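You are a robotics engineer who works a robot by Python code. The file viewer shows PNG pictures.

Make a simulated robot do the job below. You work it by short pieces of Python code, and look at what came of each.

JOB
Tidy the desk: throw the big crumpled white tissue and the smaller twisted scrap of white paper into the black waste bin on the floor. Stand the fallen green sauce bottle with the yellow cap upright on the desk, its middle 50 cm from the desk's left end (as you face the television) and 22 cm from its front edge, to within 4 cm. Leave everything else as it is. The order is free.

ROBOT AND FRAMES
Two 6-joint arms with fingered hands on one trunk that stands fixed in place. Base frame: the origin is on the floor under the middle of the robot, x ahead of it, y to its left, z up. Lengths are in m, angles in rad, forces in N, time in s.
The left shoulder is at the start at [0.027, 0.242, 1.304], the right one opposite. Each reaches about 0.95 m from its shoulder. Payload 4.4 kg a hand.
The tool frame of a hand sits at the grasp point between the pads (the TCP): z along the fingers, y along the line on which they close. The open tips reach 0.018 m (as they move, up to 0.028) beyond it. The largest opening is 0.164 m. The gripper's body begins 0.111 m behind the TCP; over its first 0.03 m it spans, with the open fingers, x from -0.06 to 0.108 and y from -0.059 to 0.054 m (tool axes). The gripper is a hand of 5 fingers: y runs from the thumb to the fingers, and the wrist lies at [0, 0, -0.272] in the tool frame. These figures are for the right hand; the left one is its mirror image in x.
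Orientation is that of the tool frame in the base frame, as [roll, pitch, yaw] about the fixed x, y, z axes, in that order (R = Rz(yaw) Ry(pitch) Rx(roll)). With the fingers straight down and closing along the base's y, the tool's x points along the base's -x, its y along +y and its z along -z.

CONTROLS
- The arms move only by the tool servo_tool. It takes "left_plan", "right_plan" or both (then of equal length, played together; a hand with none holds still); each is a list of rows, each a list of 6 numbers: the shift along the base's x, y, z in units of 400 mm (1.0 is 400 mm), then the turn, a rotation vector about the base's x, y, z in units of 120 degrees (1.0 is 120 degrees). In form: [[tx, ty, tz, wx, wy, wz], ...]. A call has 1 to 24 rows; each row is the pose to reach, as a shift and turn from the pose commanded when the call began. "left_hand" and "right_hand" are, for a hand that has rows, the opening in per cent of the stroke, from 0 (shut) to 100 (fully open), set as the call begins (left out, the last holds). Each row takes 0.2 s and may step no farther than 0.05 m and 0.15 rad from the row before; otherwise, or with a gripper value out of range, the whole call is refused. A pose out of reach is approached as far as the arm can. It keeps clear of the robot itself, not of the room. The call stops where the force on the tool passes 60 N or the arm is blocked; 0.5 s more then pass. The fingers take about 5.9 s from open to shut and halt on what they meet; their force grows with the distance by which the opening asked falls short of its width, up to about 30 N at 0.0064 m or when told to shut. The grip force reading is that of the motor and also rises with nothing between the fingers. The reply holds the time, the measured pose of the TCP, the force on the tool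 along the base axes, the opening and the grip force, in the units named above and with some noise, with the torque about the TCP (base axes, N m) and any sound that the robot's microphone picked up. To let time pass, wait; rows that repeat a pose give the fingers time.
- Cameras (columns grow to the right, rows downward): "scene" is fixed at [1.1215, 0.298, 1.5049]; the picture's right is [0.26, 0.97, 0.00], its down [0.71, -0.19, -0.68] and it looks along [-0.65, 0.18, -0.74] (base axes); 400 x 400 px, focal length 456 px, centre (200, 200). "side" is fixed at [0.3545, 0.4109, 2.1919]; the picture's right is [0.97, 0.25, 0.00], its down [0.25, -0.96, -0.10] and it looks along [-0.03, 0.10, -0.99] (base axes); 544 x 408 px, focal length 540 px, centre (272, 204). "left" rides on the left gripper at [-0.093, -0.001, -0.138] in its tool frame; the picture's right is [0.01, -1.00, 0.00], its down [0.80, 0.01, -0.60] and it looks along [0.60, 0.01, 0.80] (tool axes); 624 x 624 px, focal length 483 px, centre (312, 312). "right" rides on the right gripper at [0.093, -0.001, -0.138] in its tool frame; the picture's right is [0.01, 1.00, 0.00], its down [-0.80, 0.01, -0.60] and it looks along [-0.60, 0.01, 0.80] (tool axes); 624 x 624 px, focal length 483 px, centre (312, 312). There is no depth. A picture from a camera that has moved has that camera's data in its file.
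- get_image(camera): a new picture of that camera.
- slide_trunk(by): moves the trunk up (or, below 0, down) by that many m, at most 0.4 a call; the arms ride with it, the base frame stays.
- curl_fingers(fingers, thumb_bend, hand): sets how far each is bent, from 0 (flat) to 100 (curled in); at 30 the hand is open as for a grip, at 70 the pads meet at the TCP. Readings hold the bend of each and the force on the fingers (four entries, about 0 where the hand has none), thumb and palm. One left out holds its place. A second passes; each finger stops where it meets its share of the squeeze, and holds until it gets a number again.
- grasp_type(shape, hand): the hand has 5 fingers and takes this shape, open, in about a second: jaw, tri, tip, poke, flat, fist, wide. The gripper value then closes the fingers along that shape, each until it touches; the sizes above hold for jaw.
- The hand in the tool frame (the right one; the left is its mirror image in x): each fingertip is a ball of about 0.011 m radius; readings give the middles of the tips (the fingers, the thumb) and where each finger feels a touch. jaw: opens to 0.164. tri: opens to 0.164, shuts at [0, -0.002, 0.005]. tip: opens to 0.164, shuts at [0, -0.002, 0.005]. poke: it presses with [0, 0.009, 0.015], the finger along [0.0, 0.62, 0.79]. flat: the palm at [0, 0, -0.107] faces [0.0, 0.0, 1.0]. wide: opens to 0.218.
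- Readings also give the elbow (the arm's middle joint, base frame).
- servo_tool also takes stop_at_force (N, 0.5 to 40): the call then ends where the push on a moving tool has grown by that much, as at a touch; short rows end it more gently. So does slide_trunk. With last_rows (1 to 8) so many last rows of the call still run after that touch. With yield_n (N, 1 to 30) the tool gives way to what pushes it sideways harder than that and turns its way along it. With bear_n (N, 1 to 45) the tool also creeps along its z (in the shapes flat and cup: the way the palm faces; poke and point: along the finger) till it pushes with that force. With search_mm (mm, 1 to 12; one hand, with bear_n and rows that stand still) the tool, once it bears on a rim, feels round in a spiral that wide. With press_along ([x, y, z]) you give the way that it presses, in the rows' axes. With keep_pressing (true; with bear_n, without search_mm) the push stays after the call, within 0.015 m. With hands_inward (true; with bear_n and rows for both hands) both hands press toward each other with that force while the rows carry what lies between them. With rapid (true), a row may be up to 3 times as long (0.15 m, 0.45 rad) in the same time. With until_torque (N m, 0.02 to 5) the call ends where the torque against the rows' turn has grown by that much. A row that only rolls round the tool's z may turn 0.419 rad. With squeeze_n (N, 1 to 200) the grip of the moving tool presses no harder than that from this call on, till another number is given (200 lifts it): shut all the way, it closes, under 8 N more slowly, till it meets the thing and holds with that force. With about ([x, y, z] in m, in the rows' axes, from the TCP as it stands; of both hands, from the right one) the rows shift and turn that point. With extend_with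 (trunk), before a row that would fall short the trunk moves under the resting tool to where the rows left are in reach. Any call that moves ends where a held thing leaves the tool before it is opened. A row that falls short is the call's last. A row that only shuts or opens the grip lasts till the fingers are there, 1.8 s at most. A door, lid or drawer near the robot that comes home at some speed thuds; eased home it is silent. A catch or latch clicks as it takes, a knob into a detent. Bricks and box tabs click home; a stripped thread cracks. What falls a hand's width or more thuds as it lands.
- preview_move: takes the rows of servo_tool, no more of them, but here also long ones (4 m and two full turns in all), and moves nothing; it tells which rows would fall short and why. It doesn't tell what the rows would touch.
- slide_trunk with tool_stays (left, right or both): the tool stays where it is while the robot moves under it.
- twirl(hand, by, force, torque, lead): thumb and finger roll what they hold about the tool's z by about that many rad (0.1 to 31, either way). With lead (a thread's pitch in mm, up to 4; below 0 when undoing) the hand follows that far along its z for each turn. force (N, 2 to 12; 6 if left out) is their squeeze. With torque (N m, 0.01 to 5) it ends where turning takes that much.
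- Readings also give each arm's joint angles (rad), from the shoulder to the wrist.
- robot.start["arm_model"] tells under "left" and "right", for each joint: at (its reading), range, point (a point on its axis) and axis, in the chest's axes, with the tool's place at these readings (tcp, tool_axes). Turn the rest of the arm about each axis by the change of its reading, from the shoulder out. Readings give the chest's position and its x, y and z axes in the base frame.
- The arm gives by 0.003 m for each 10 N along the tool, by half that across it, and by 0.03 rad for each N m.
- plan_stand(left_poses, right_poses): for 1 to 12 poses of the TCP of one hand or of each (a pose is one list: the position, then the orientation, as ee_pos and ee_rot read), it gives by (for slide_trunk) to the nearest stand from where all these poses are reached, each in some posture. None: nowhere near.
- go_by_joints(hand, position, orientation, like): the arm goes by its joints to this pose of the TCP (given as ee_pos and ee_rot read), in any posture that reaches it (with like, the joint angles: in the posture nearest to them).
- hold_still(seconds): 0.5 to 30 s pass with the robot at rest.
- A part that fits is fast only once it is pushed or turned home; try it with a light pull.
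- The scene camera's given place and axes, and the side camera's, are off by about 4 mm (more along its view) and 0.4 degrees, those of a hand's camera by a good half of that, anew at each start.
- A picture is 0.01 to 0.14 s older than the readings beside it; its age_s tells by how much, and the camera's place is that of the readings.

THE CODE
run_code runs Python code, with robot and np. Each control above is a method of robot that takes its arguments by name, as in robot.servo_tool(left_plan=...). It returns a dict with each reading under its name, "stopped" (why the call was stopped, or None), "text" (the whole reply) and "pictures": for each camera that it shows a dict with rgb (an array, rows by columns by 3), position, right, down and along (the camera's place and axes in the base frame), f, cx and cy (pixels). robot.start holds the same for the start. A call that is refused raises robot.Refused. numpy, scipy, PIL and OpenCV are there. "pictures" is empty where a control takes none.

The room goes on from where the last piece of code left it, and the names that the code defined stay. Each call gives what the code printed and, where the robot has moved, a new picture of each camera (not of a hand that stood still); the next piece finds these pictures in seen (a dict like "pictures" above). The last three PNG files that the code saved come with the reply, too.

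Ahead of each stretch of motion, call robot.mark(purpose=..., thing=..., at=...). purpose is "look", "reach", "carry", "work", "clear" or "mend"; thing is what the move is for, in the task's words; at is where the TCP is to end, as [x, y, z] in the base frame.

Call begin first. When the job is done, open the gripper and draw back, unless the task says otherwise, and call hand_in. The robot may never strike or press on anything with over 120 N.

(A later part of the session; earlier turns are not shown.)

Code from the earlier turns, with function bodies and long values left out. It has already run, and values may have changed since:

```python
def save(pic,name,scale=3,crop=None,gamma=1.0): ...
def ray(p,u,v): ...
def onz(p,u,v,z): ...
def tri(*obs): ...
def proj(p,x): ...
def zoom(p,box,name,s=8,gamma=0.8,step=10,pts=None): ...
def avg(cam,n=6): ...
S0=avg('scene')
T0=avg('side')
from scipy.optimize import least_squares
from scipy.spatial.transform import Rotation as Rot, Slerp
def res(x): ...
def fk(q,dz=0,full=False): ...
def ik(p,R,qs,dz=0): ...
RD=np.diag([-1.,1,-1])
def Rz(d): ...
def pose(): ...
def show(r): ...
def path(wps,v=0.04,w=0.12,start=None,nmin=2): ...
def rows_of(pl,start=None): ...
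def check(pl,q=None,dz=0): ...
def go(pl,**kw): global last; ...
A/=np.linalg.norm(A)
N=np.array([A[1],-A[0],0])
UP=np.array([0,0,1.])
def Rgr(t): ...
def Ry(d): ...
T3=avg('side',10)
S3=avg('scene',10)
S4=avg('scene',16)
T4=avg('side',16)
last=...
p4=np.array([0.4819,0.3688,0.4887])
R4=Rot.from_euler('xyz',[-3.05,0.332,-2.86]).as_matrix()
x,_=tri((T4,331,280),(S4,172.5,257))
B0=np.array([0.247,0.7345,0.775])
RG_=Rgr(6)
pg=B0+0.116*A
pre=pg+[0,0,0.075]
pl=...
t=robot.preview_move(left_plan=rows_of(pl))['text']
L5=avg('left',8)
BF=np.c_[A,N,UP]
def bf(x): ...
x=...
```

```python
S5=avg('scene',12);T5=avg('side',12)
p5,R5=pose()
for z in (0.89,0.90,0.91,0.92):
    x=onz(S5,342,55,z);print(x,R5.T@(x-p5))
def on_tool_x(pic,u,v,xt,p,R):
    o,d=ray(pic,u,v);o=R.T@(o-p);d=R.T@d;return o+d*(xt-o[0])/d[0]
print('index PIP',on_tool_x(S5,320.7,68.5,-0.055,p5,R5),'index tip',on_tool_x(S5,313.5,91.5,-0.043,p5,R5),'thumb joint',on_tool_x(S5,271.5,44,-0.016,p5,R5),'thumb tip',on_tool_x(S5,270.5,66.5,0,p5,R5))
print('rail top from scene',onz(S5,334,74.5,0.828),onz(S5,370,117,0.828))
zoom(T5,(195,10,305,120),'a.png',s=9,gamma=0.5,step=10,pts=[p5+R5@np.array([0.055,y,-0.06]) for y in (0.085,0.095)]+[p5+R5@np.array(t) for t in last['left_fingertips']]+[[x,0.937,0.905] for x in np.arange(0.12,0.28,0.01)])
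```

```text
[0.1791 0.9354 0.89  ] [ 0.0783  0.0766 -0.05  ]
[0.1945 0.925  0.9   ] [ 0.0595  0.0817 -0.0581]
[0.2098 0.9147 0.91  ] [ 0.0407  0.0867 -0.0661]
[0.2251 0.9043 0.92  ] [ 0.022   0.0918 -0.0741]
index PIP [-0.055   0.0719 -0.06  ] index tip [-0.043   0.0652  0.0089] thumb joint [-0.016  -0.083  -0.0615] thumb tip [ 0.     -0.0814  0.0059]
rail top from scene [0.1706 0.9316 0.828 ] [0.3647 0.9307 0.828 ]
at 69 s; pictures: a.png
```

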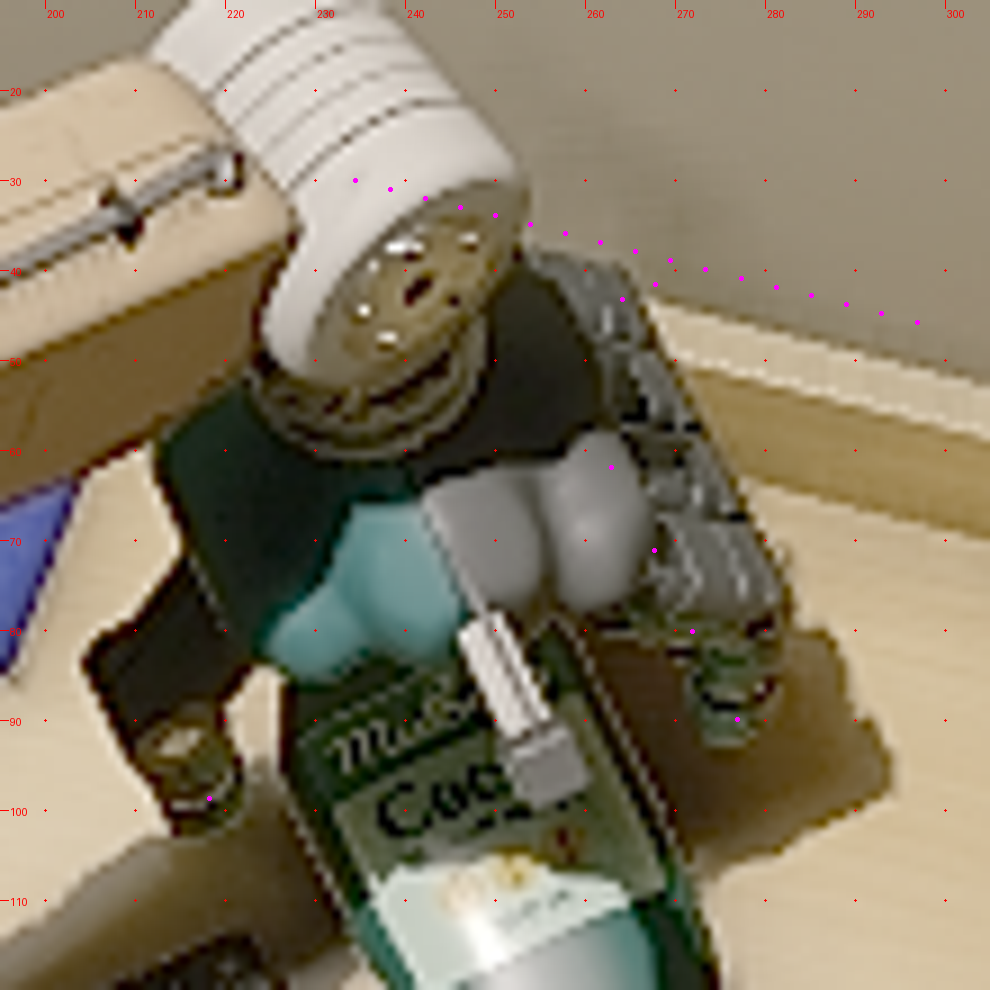

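```python
pg=B0+0.1135*A+0.001*N;pg[2]=0.7755
robot.mark(purpose='reach',thing='fallen green sauce bottle with the yellow cap',at=[float(x) for x in pg.round(3)])
pl=path([(pg+[0,0,0.04],RG_),(pg,RG_)],v=0.006)
print(len(pl))
go(pl,left_hand=71,stop_at_force=4)
```

```text
15
stopped: None
clock: 72.6
left_ee_pos: [0.1725, 0.8219, 0.7775]
left_ee_rot: [3.14, 0.104, 2.276]
left_ft_force: [0.0, 0.0, -0.8]
left_ft_torque: [0.02, -0.05, 0.01]
left_grip_width: 0.1174
left_grip_force: 0.0
left_shape: jaw
left_bend: [42.0, 41.0]
left_finger forces: [0.0, 0.0, 0.0, 0.1, 0.1, 0.0]
left_fingertips: [[-0.043, 0.0692, 0.007], [-0.0146, 0.0685, 0.0072], [0.0135, 0.0688, 0.007], [0.0434, 0.0686, 0.0069], [-0.0001, -0.0721, 0.0039]]
left_joint angles: [-0.208, 1.22, 0.0, 0.693, 1.625, -1.196, -0.302]
left_elbow: [0.0035, 0.5756, 1.1789]
left joints allow a turn about the tool's z of: [2.618, -3.316]
trunk travel left (down, up): [-0.555, 0.187]
chest position: [0.0087, 0.0058, 1.3029]
at 73 s; pictures: scene, left, side
```

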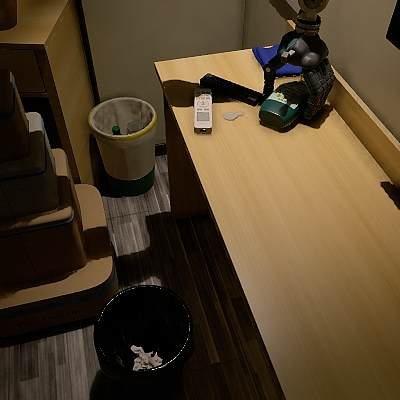

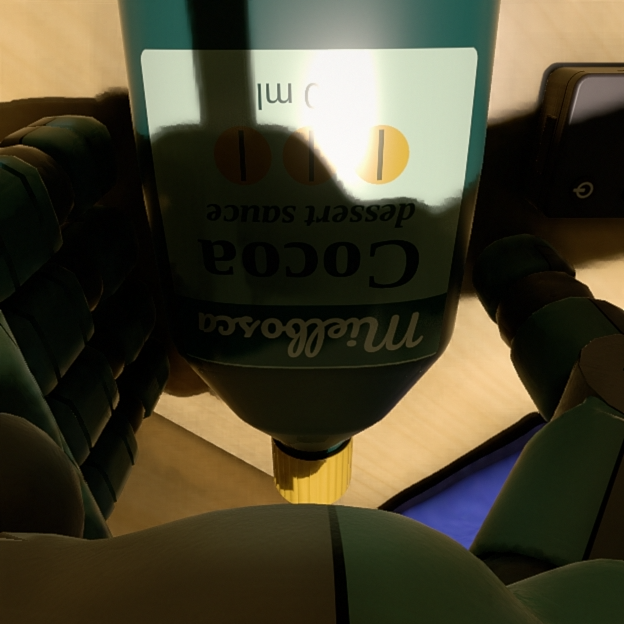

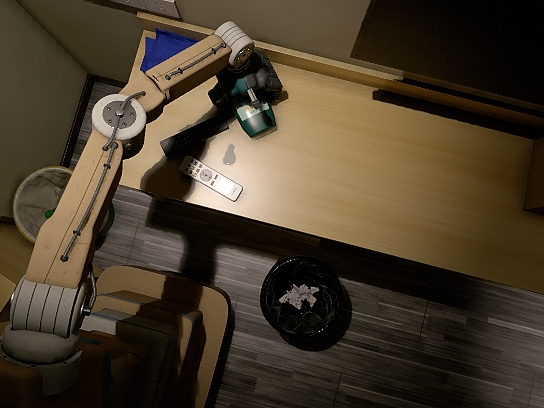

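```python
L6=avg('left',8);p6,R6=pose()
last=robot.servo_tool(left_plan=[[0,0,-0.0015/0.4,0,0,0]]*4,left_hand=0,squeeze_n=30);show(last)
L7=avg('left',8);p7,R7=pose()
```

```text
stopped: None
clock: 74.0
left_ee_pos: [0.1725, 0.8223, 0.7762]
left_ee_rot: [3.14, 0.104, 2.276]
left_ft_force: [0.8, 0.4, -0.9]
left_mean force: [0.03, 0.25, 0.01]
left_ft_torque: [0.01, 0.02, 0.02]
left_grip_width: 0.0937
left_grip_force: 0.0
left_shape: jaw
left_bend: [48.0, 46.0]
left_finger forces: [0.8, 1.0, 1.3, 0.0, 1.8, 0.0]
left_fingertips: [[-0.0431, 0.0557, 0.0076], [-0.0138, 0.0558, 0.0072], [0.014, 0.056, 0.0067], [0.0438, 0.0562, 0.0065], [-0.0006, -0.0631, 0.0034]]
left_touch: [[-0.0428, 0.0464, 0.0035], [-0.0138, 0.0462, 0.0027], [0.0122, 0.0463, 0.0049], -, [0.0006, -0.0509, -0.0007]]
left_joint angles: [-0.201, 1.215, 0.0, 0.684, 1.618, -1.196, -0.305]
left_elbow: [0.003, 0.5746, 1.1798]
left joints allow a turn about the tool's z of: [2.618, -3.316]
trunk travel left (down, up): [-0.555, 0.187]
chest position: [0.0089, 0.0061, 1.3029]
at 74 s; pictures: scene, left, side
```

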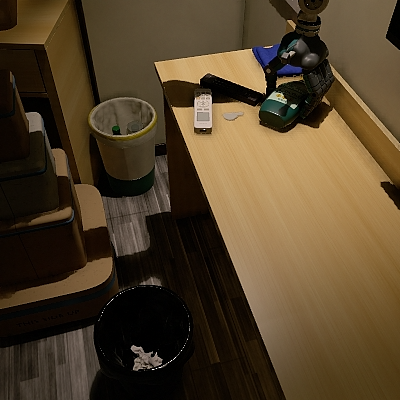

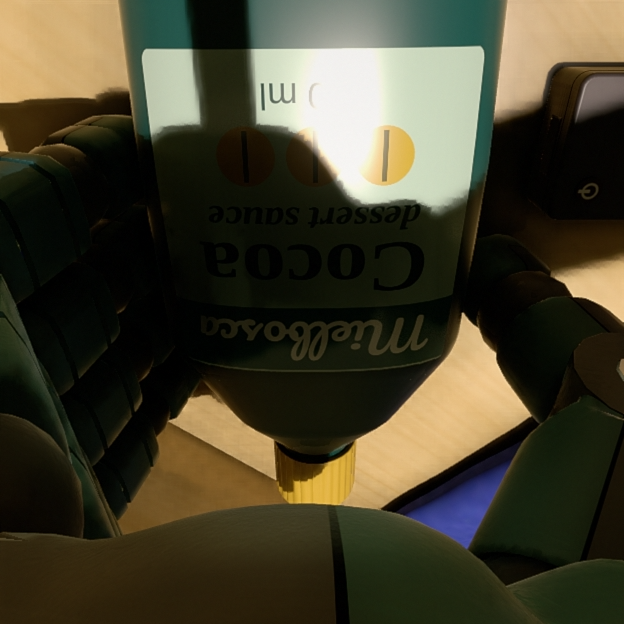

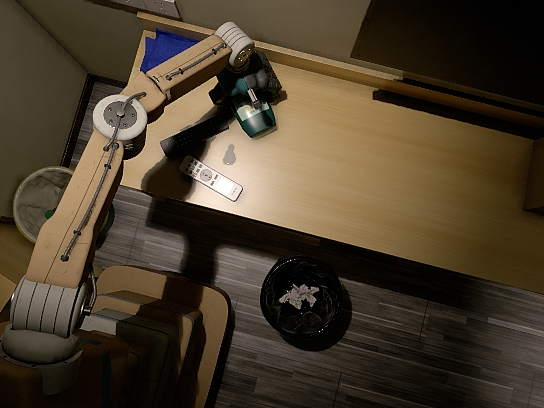

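```python
last=robot.hold_still(seconds=1.0);show(last)
L7=avg('left',8);p7,R7=pose()
```

```text
stopped: None
clock: 75.0
left_ee_pos: [0.1719, 0.8215, 0.7747]
left_ee_rot: [3.138, 0.104, 2.276]
left_ft_force: [0.2, -0.7, 0.1]
left_mean force: [0.34, 0.84, 0.1]
left_ft_torque: [0.03, -0.01, 0.01]
left_grip_width: 0.0893
left_grip_force: 29.8
left_shape: jaw
left_bend: [49.0, 48.0]
left_finger forces: [6.4, 8.7, 11.1, 0.1, 26.2, 0.1]
left_fingertips: [[-0.043, 0.0554, 0.007], [-0.014, 0.0552, 0.0067], [0.0143, 0.0552, 0.0074], [0.0431, 0.055, 0.0075], [-0.0004, -0.0611, 0.0029]]
left_touch: [[-0.0431, 0.0461, 0.0039], [-0.0139, 0.0459, 0.0037], [0.0127, 0.0448, 0.0047], -, [-0.0003, -0.049, -0.0013]]
left_joint angles: [-0.206, 1.215, 0.0, 0.689, 1.62, -1.192, -0.302]
left_elbow: [0.0039, 0.5725, 1.178]
trunk travel left (down, up): [-0.555, 0.187]
chest position: [0.0087, 0.006, 1.3028]
at 75 s; pictures: scene, left, side
```

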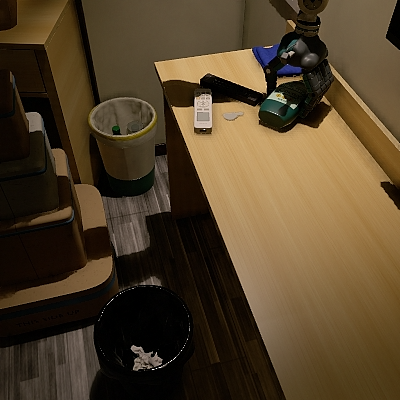

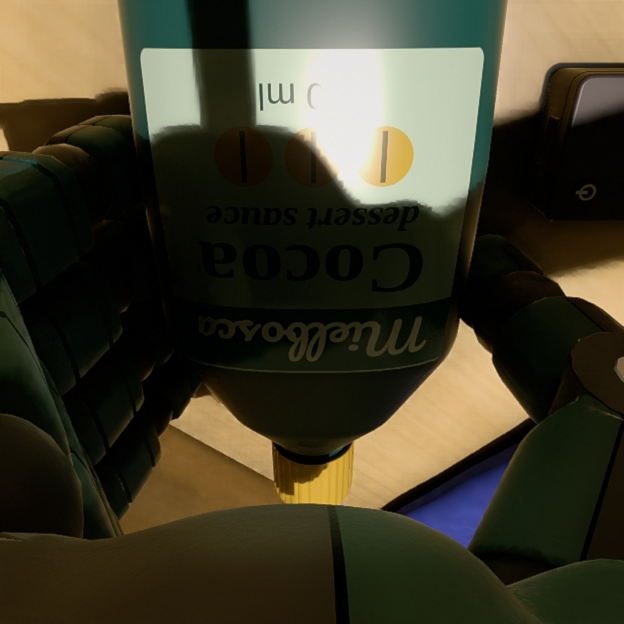

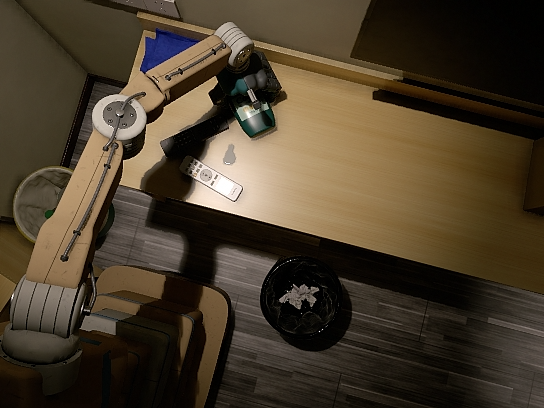

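```python
Bb=B0+0.0*N-0.001*A
base_t=R7.T@(Bb-p7);BF_t=R7.T@BF;print(base_t,BF_t)
robot.mark(purpose='carry',thing='fallen green sauce bottle with the yellow cap',at=[0.35,0.724,0.865])
go(path([(p7+[0.001,-0.002,0.02],R7),(p7+[0.008,-0.008,0.045],R7)],v=0.02))
L8=avg('left',8);p8,R8=pose()
```

```text
[-0.1153  0.0008  0.0117] [[ 0.9946 -0.0012 -0.1038]
 [ 0.0016  1.      0.0036]
 [-0.1038  0.0037 -0.9946]]
stopped: None
clock: 77.0
left_ee_pos: [0.1791, 0.812, 0.8186]
left_ee_rot: [3.138, 0.096, 2.276]
left_ft_force: [0.0, 0.1, -3.9]
left_ft_torque: [0.14, 0.1, -0.02]
left_grip_width: 0.0861
left_grip_force: 29.9
left_shape: jaw
left_bend: [50.0, 49.0]
left_finger forces: [1.1, 26.0, 0.0, 0.0, 27.2, 0.1]
left_fingertips: [[-0.0437, 0.0531, 0.0061], [-0.0142, 0.0539, 0.0072], [0.0138, 0.053, 0.0072], [0.0433, 0.0527, 0.0072], [0.0002, -0.0587, 0.0032]]
left_touch: [[-0.041, 0.0427, 0.0082], [-0.0138, 0.0448, 0.0045], -, -, [-0.002, -0.0493, 0.0003]]
left_joint angles: [-0.375, 1.339, 0.0, 0.911, 1.751, -1.162, -0.168]
left_elbow: [-0.0224, 0.5869, 1.2245]
left joints allow a turn about the tool's z of: [2.793, -3.142]
trunk travel left (down, up): [-0.555, 0.187]
chest position: [0.0087, 0.0065, 1.3028]
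at 77 s; pictures: scene, left, side
```

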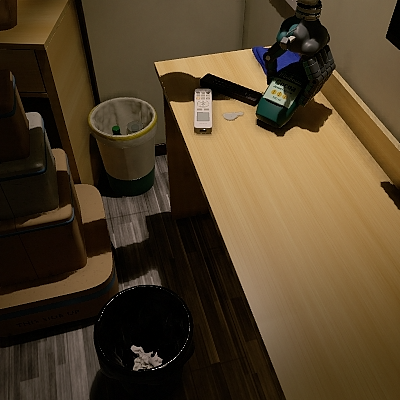

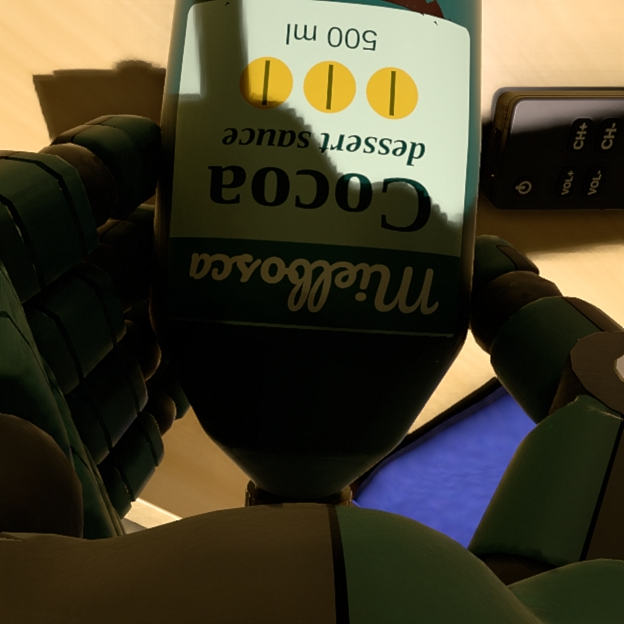

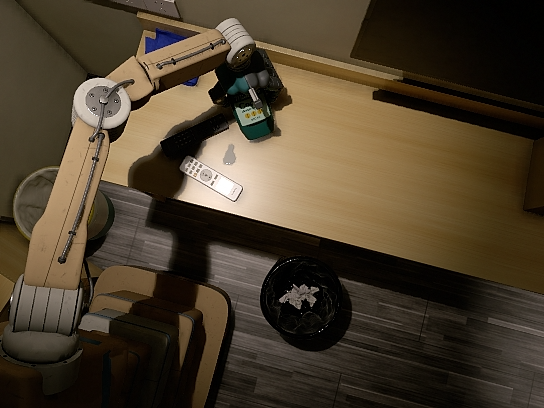

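```python
zoom(L7,(110,0,530,520),'a.png',s=2.5,gamma=0.5,step=20)
zoom(L8,(110,0,530,520),'b.png',s=2.5,gamma=0.5,step=20)
S8=avg('scene',12);T8=avg('side',12)
zoom(S8,(235,20,355,150),'c.png',s=8,gamma=0.5,step=10)
```

```text
at 77 s; pictures: a.png, b.png, c.png
```

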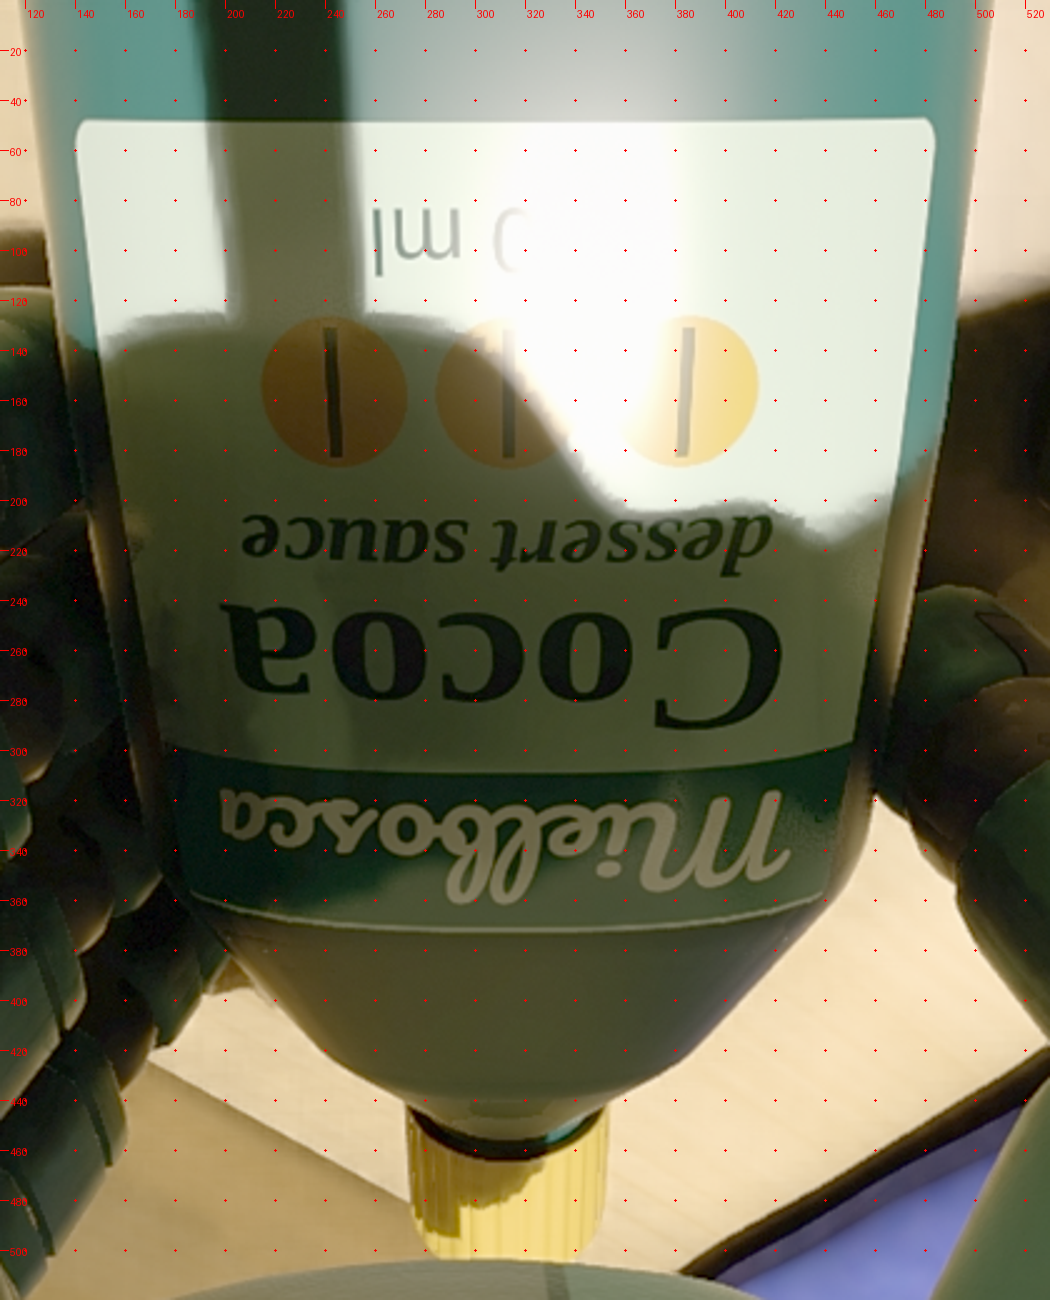

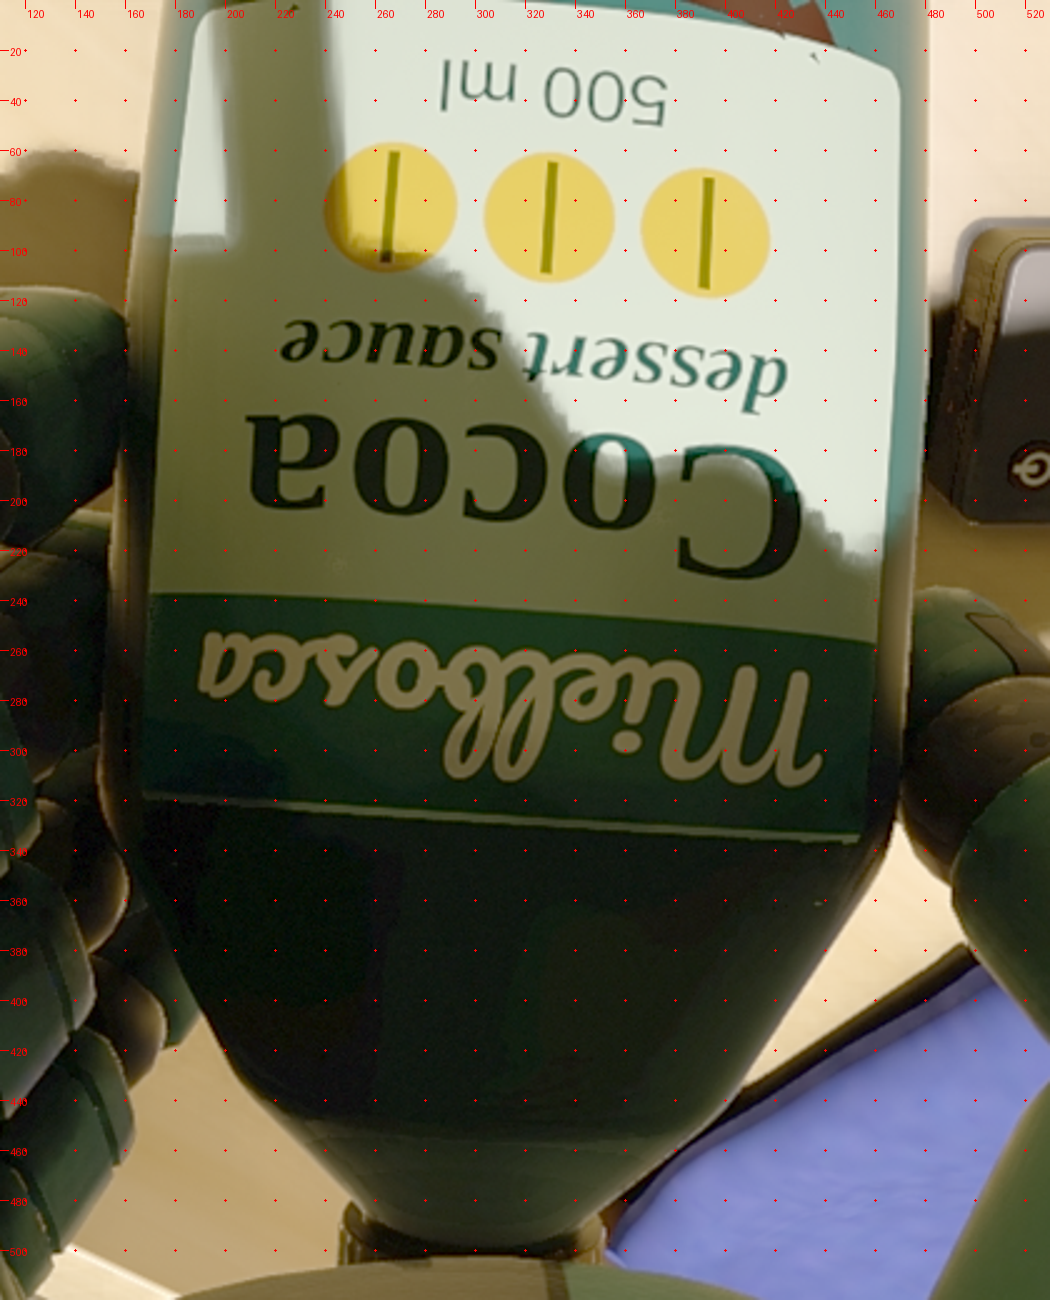

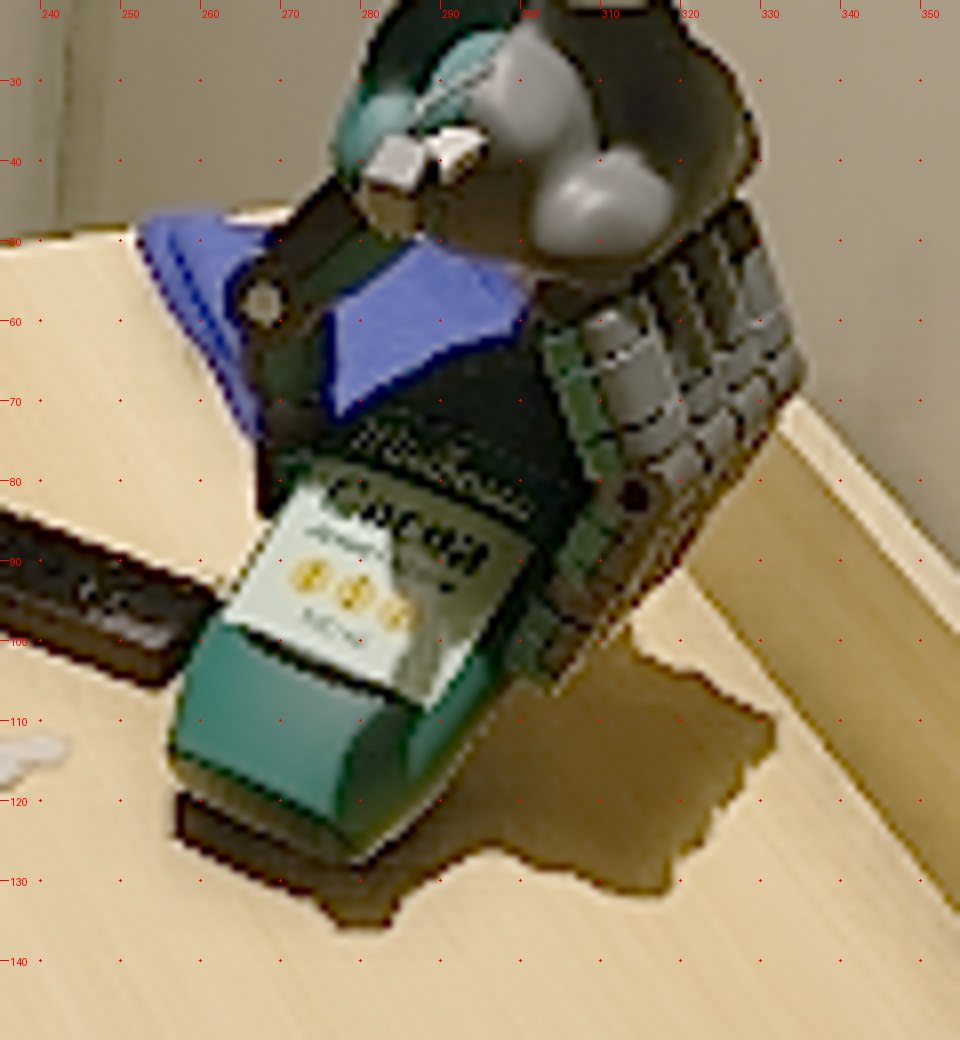

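```python
F={ # name: L5, L7, L8
'barA0':((264.3,95),(241.7,130.7),(267.5,60.3)),
'barA1':((266,129.5),(244.4,182.6),(264.2,105)),
'barC0':((356.3,93.5),(385.6,130.8),(393.3,71)),
'barC1':((355.6,128),(382.4,182.6),(391.4,115.5)),
'l':((277,80.7),(261.6,110),(287.6,44)),
'C':((360.3,203.7),(372,288.2),(381.2,226)),
'a':((234.7,172.5),(197.5,242),(208.5,165.7)),
'idot':((340.3,250),(355.6,346.8),(360.4,297.2)),
'bandL':((215.2,215),(176,297),(169.6,237)),
'bandR':((406.5,212.3),(451.2,296),(460,257)),
'topL':((222,262.3),(186.4,356.8),(167,317.6)),
'topR':((400.7,260.3),(439,357),(453.6,335.2)),
'cornR':((416.2,40.2),(482.8,48.8),(468.3,29.5)),
}
FB={}
for k,(a,b,c) in F.items():
    x,e=tri((L5,*a),(L7,*b));FB[k]=BF.T@(x-B0);print(k,FB[k],e)
# smooth model: points on the ray of L7, on a superelliptic section
def surf(lat): return 0.026*(1-min(0.999,abs(lat/0.0485))**2.6)**(1/2.6)
FM={}
for k,(a,b,c) in F.items():
    z=0.80
    for _ in range(20):
        x=onz(L7,*b,z);l=BF.T@(x-B0);z=0.776+surf(l[1])
    FM[k]=BF.T@(x-B0)-[0,0,0.001]
print({k:v.round(4) for k,v in FM.items()})
def pnp(pic,uvs,M,p0,R0):
    def f(x):
        R=Rot.from_rotvec(x[3:]).as_matrix()@R0
        return np.concatenate([proj(pic,p0+x[:3]+R@M[k])-np.array(uv) for k,uv in uvs.items()])
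    r=least_squares(f,np.zeros(6));return p0+r.x[:3],Rot.from_rotvec(r.x[3:]).as_matrix()@R0,np.sqrt(np.mean(r.fun**2))
for M in (FB,FM):
    pb,Rb,e=pnp(L8,{k:v[2] for k,v in F.items()},M,B0,BF);print(pb,Rb,e,'tilt',np.degrees(np.arcsin(Rb[2,0])),'lowest',(pb-0.02*Rb[:,2])[2])
    for t in [[-0.041,0.0427,0.0082],[-0.0138,0.0448,0.0045],[-0.002,-0.0493,0.0003]]: print('  contact',Rb.T@(p8+R8@t-pb))
print(pnp(L5,{k:v[0] for k,v in F.items()},FM,B0,BF))
```

```text
barA0 [0.0595 0.0174 0.024 ] [0.0007, 0.0007]
barA1 [0.0707 0.0171 0.0291] [0.0006, 0.0006]
barC0 [ 0.0571 -0.0153  0.0417] [0.0003, 0.0003]
barC1 [ 0.0689 -0.0158  0.0382] [0.0004, 0.0004]
l [0.0545 0.0122 0.0264] [0.0007, 0.0007]
C [ 0.0996 -0.0175  0.0306] [0.0013, 0.0013]
a [0.0871 0.0311 0.0272] [0.0005, 0.0005]
idot [ 0.1194 -0.0117  0.0305] [0.0008, 0.0008]
bandL [0.1066 0.0416 0.0218] [0.001, 0.001]
bandR [ 0.1042 -0.0387  0.0277] [0.0004, 0.0004]
topL [0.1285 0.0414 0.0222] [0.0007, 0.0007]
topR [ 0.1268 -0.0384  0.0259] [0.0005, 0.0005]
cornR [ 0.0422 -0.0354  0.0343] [0.0003, 0.0003]
{'barA0': array([0.0594, 0.0166, 0.0254]), 'barA1': array([0.0718, 0.0169, 0.0253]), 'barC0': array([ 0.0597, -0.0177,  0.0253]), 'barC1': array([ 0.0721, -0.0177,  0.0253]), 'l': array([0.0548, 0.0115, 0.0258]), 'C': array([ 0.1021, -0.0167,  0.0254]), 'a': array([0.089 , 0.0316, 0.0223]), 'idot': array([ 0.122 , -0.0128,  0.0257]), 'bandL': array([0.1095, 0.0422, 0.0164]), 'bandR': array([ 0.1098, -0.0423,  0.0163]), 'topL': array([0.1323, 0.0423, 0.0164]), 'topR': array([ 0.1322, -0.0412,  0.0173]), 'cornR': array([ 0.0431, -0.04  ,  0.0182])}
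[0.2414 0.7301 0.7662] [[-0.4942  0.8522  0.1717]
 [ 0.7071  0.5089 -0.4909]
 [ 0.5058  0.1212  0.8541]] 7.058322696629089 tilt 30.38308461581475 lowest 0.7490705981931018
  contact [0.0809 0.0432 0.0026]
  contact [ 0.1052  0.0408 -0.0102]
  contact [ 0.1093 -0.053   0.0039]
[0.2415 0.7253 0.7661] [[-0.4979  0.8106  0.3082]
 [ 0.6983  0.5855 -0.4117]
 [ 0.5142 -0.0102  0.8576]] 1.554682463429002 tilt 30.945777196039252 lowest 0.7489747790258134
  contact [0.0841 0.0456 0.0065]
  contact [ 0.1083  0.0455 -0.0067]
  contact [ 0.1131 -0.0493 -0.0076]
(array([0.2488, 0.7345, 0.7761]), array([[-0.6477,  0.7616, -0.0203],
       [ 0.7617,  0.6479,  0.0032],
       [-0.0156,  0.0134,  0.9998]]), np.float64(1.8475982270751574))
at 77 s; pictures: none, as the robot has not moved
```

```python
pb,Rb,e=pnp(L8,{k:v[2] for k,v in F.items()},FM,B0,BF)
rel_p=Rb.T@(p8-pb);rel_R=Rb.T@R8
def tcp_of(pb_,Rb_): return pb_+Rb_@rel_p,Rb_@rel_R
def upright(Rb_,frac=1.0):
    a=Rb_[:,0];ax=np.cross(a,UP);ang=np.arctan2(np.linalg.norm(ax),a@UP)
    return Rot.from_rotvec(ax/np.linalg.norm(ax)*ang*frac).as_matrix()@Rb_
GOAL=np.array([0.350,0.724,0.75])
for yaw in (-20,-35,-50,-65):
    w=[tcp_of(pb+[0.008,0,0.008],Rz(yaw*0.15)@upright(Rb,0.33)),tcp_of(GOAL+[-0.01,0,0.035],Rz(yaw)@upright(Rb,0.85))]
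    pl=path(w,v=0.025,w=0.09)
    pl2=path([tcp_of(GOAL,Rz(yaw)@upright(Rb))],start=w[-1])
    pe,Re=pl2[-1];pl3=path([(pe-0.1*Re[:,2],Re)],start=pl2[-1])
    q=np.array(last['left_joint angles']);Q=[];em=0
    for p,R in pl+pl2+pl3:
        q,e=ik(p,R,q);Q.append(q);em=max(em,e)
    Q=np.array(Q);print(yaw,len(pl),'err',round(em,4),'min',Q.min(0).round(2),'max',Q.max(0).round(2),'dq',abs(np.diff(Q,axis=0)).max().round(2),'sum',abs(np.diff(Q,axis=0)).sum().round(2))
    print('   ',pe,Re[:,2],fk(Q[len(pl)+len(pl2)-1],0,True)[2][[3,5]].round(2).tolist(),robot.preview_move(left_plan=rows_of(pl))['text'][:40])
```

```text
-20 13 err 0.0026 min [-0.46  0.69  0.    0.93 -0.26 -2.01 -0.12] max [ 0.14  1.45  0.    1.7   1.69 -1.11  0.51] dq 0.19 sum 6.47
    [0.3469 0.7335 0.8686] [-0.2035  0.7787 -0.5935] [[0.08, 0.49, 1.05], [0.4, 0.52, 1.03]] every row is in reach
left fingertips at
-35 14 err 0.0 min [-0.45  0.78  0.    0.93 -0.17 -1.87 -0.13] max [-0.07  1.46  0.    1.94  1.68 -1.11  0.45] dq 0.19 sum 6.02
    [0.3494 0.7339 0.8686] [ 0.0049  0.8048 -0.5935] [[0.02, 0.5, 1.06], [0.35, 0.52, 1.03]] every row is in reach
left fingertips at
-50 16 err 0.0 min [-0.48  0.93  0.    0.93 -0.04 -1.63 -0.13] max [-0.26  1.48  0.    2.1   1.68 -1.11  0.39] dq 0.19 sum 5.62
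    [0.352  0.7337 0.8686] [ 0.2131  0.7761 -0.5935] [[-0.03, 0.52, 1.09], [0.29, 0.52, 1.03]] every row is in reach
left fingertips at
-65 19 err 0.0 min [-0.61  1.05  0.    0.92  0.   -1.28 -0.14] max [-0.35  1.53  0.    2.17  1.68 -0.99  0.32] dq 0.19 sum 5.87
    [0.3545 0.7329 0.8686] [ 0.4067  0.6945 -0.5935] [[-0.07, 0.55, 1.14], [0.24, 0.54, 1.03]] every row is in reach
left fingertips at
at 77 s; pictures: scene, side
```

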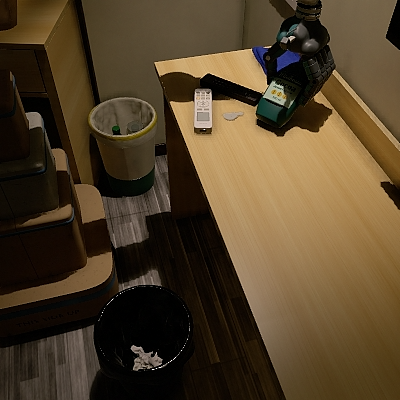

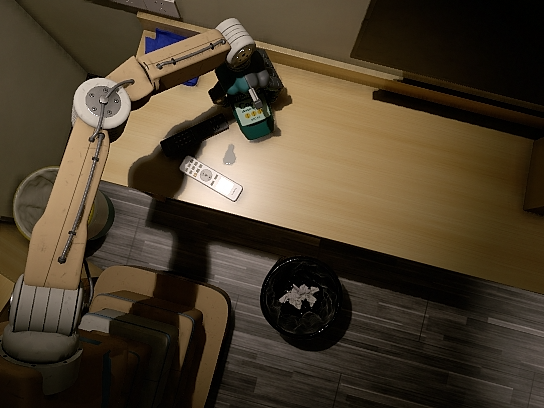

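```python
yaw=-38
w=[tcp_of(pb+[0.007,-0.002,0.005],Rz(yaw*0.15)@upright(Rb,0.35)),tcp_of(GOAL+[-0.004,0,0.03],Rz(yaw)@upright(Rb,0.88))]
pl=path(w,v=0.022,w=0.08)
t=robot.preview_move(left_plan=rows_of(pl))['text'];print(len(pl),t)
if t.startswith('every'):
    robot.mark(purpose='carry',thing='fallen green sauce bottle with the yellow cap',at=[0.350,0.734,0.869])
    go(pl)
    L9=avg('left',8);p9,R9=pose();S9=avg('scene',12);T9=avg('side',12)
    zoom(L9,(110,0,530,520),'b.png',s=2.5,gamma=0.5,step=20)
    zoom(S9,(215,30,345,170),'c.png',s=8,gamma=0.5,step=10)
```

```text
17 every row is in reach
left fingertips at the last pose, as now bent (base frame): [[0.403, 0.725, 0.866], [0.402, 0.745, 0.887], [0.4, 0.765, 0.907], [0.399, 0.785, 0.928], [0.289, 0.751, 0.892]]
stopped: None
clock: 81.6
left_ee_pos: [0.3476, 0.7495, 0.8984]
left_ee_rot: [3.036, -0.794, 1.653]
left_ft_force: [0.4, 0.4, -5.0]
left_ft_torque: [0.09, -0.03, -0.01]
left_grip_width: 0.086
left_grip_force: 29.9
left_shape: jaw
left_bend: [50.0, 49.0]
left_finger forces: [0.5, 26.4, 0.0, 0.0, 26.8, 0.1]
left_fingertips: [[-0.0437, 0.0531, 0.0061], [-0.0142, 0.0539, 0.0072], [0.0138, 0.053, 0.0072], [0.0433, 0.0527, 0.0072], [0.0002, -0.0587, 0.0032]]
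left_touch: [[-0.04, 0.0434, 0.0084], [-0.0138, 0.0445, 0.005], -, -, [-0.002, -0.0485, 0.0009]]
left_joint angles: [-0.176, 1.091, 0.0, 1.742, 0.271, -1.525, 0.201]
left_elbow: [0.0046, 0.5568, 1.1393]
left joints allow a turn about the tool's z of: [3.142, -2.793]
trunk travel left (down, up): [-0.555, 0.187]
chest position: [0.0107, 0.0046, 1.3015]
at 82 s; pictures: scene, left, side, b.png, c.png
```

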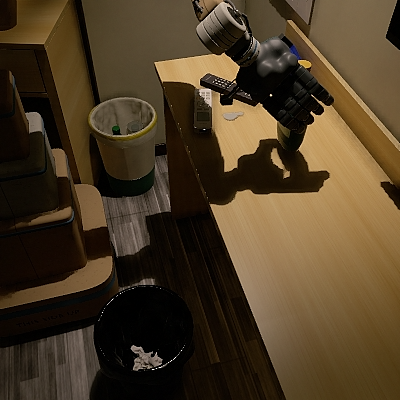

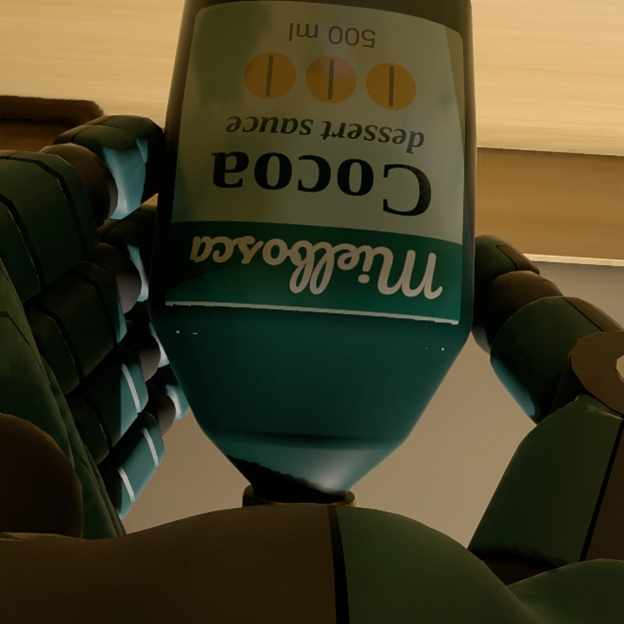

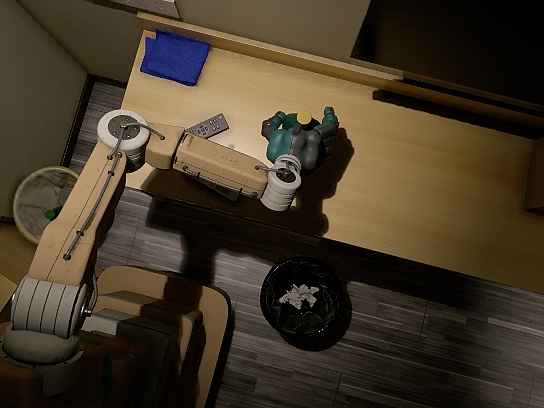

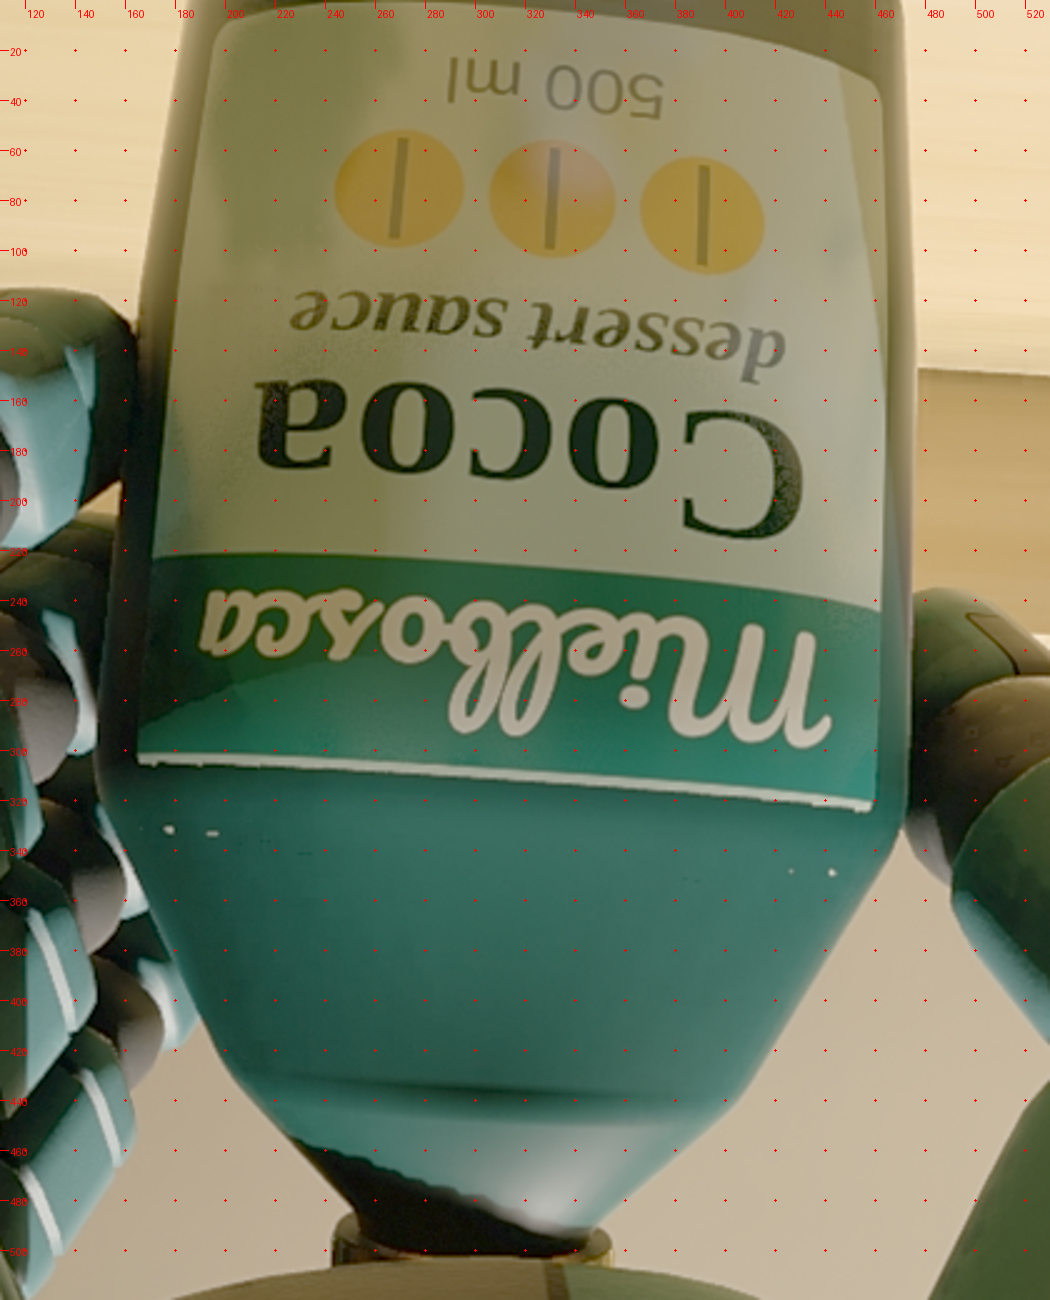

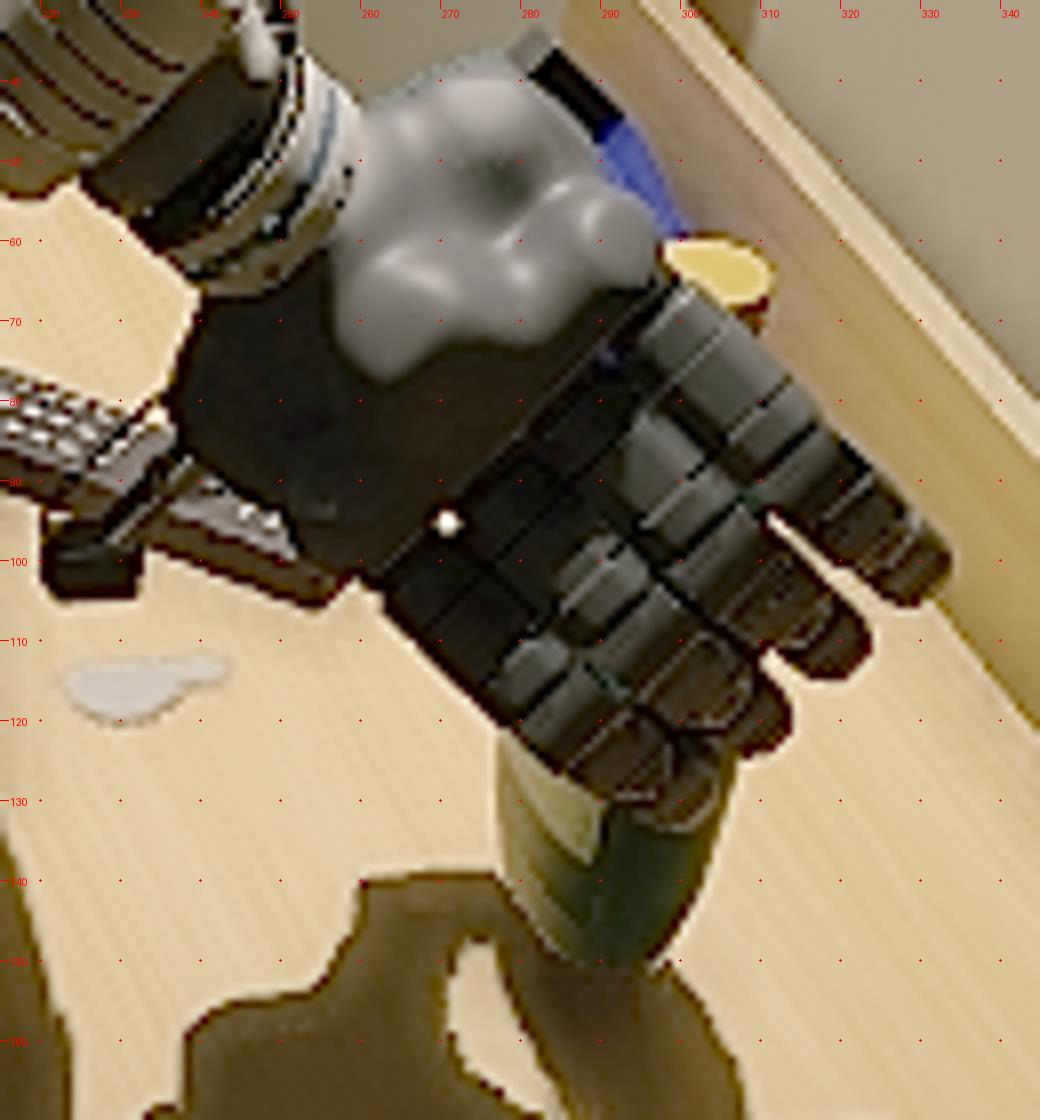

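```python
U9={'barA0':(271.2,55),'barA1':(267.6,95.2),'barC0':(391.6,66),'barC1':(390.6,106),'l':(290,40.6),'C':(383,210),'a':(212,152.6),'idot':(363.2,279),'bandL':(170.8,223.2),'bandR':(462.4,244.6),'topL':(165,304),'topR':(458.4,322.2),'cornR':(461.5,33.8)}
pb,Rb,e=pnp(L9,U9,FM,GOAL+[0,0,0.03],R9@rel_R.T);print(pb,Rb,e,'off vertical',np.degrees(np.arccos(Rb[2,0])))
def outline(pb,Rb):
    pts=[]
    for h,a,b in [(0,0.038,0.021),(0.038,0.048,0.026),(0.134,0.049,0.026),(0.215,0.0165,0.0165)]:
        n=2 if h>0.2 else 2.6
        for t in np.linspace(0,2*np.pi,28):
            pts.append(pb+Rb@[h,a*np.sign(np.cos(t))*abs(np.cos(t))**(2/n),b*np.sign(np.sin(t))*abs(np.sin(t))**(2/n)])
    return np.array(pts)
print('cap top pnp',pb+0.215*Rb[:,0])
zoom(S9,(255,45,335,165),'c.png',s=9,gamma=0.5,step=10,pts=outline(pb,Rb)+[0,-0.007,0])
zoom(T9,(255,95,350,185),'b.png',s=10,gamma=0.5,step=10,pts=outline(pb,Rb))
zoom(S3,(250,65,325,140),'a.png',s=10,gamma=0.6,pts=outline(B0+[0,0,.001],BF)+[0,-0.007,0])
```

```text
[0.3476 0.7383 0.7793] [[-0.0024  0.9994 -0.0352]
 [ 0.0061 -0.0352 -0.9994]
 [ 1.      0.0027  0.006 ]] 1.6431329471600455 off vertical 0.3741219816616007
cap top pnp [0.347  0.7396 0.9943]
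at 82 s; pictures: c.png, b.png, a.png
```

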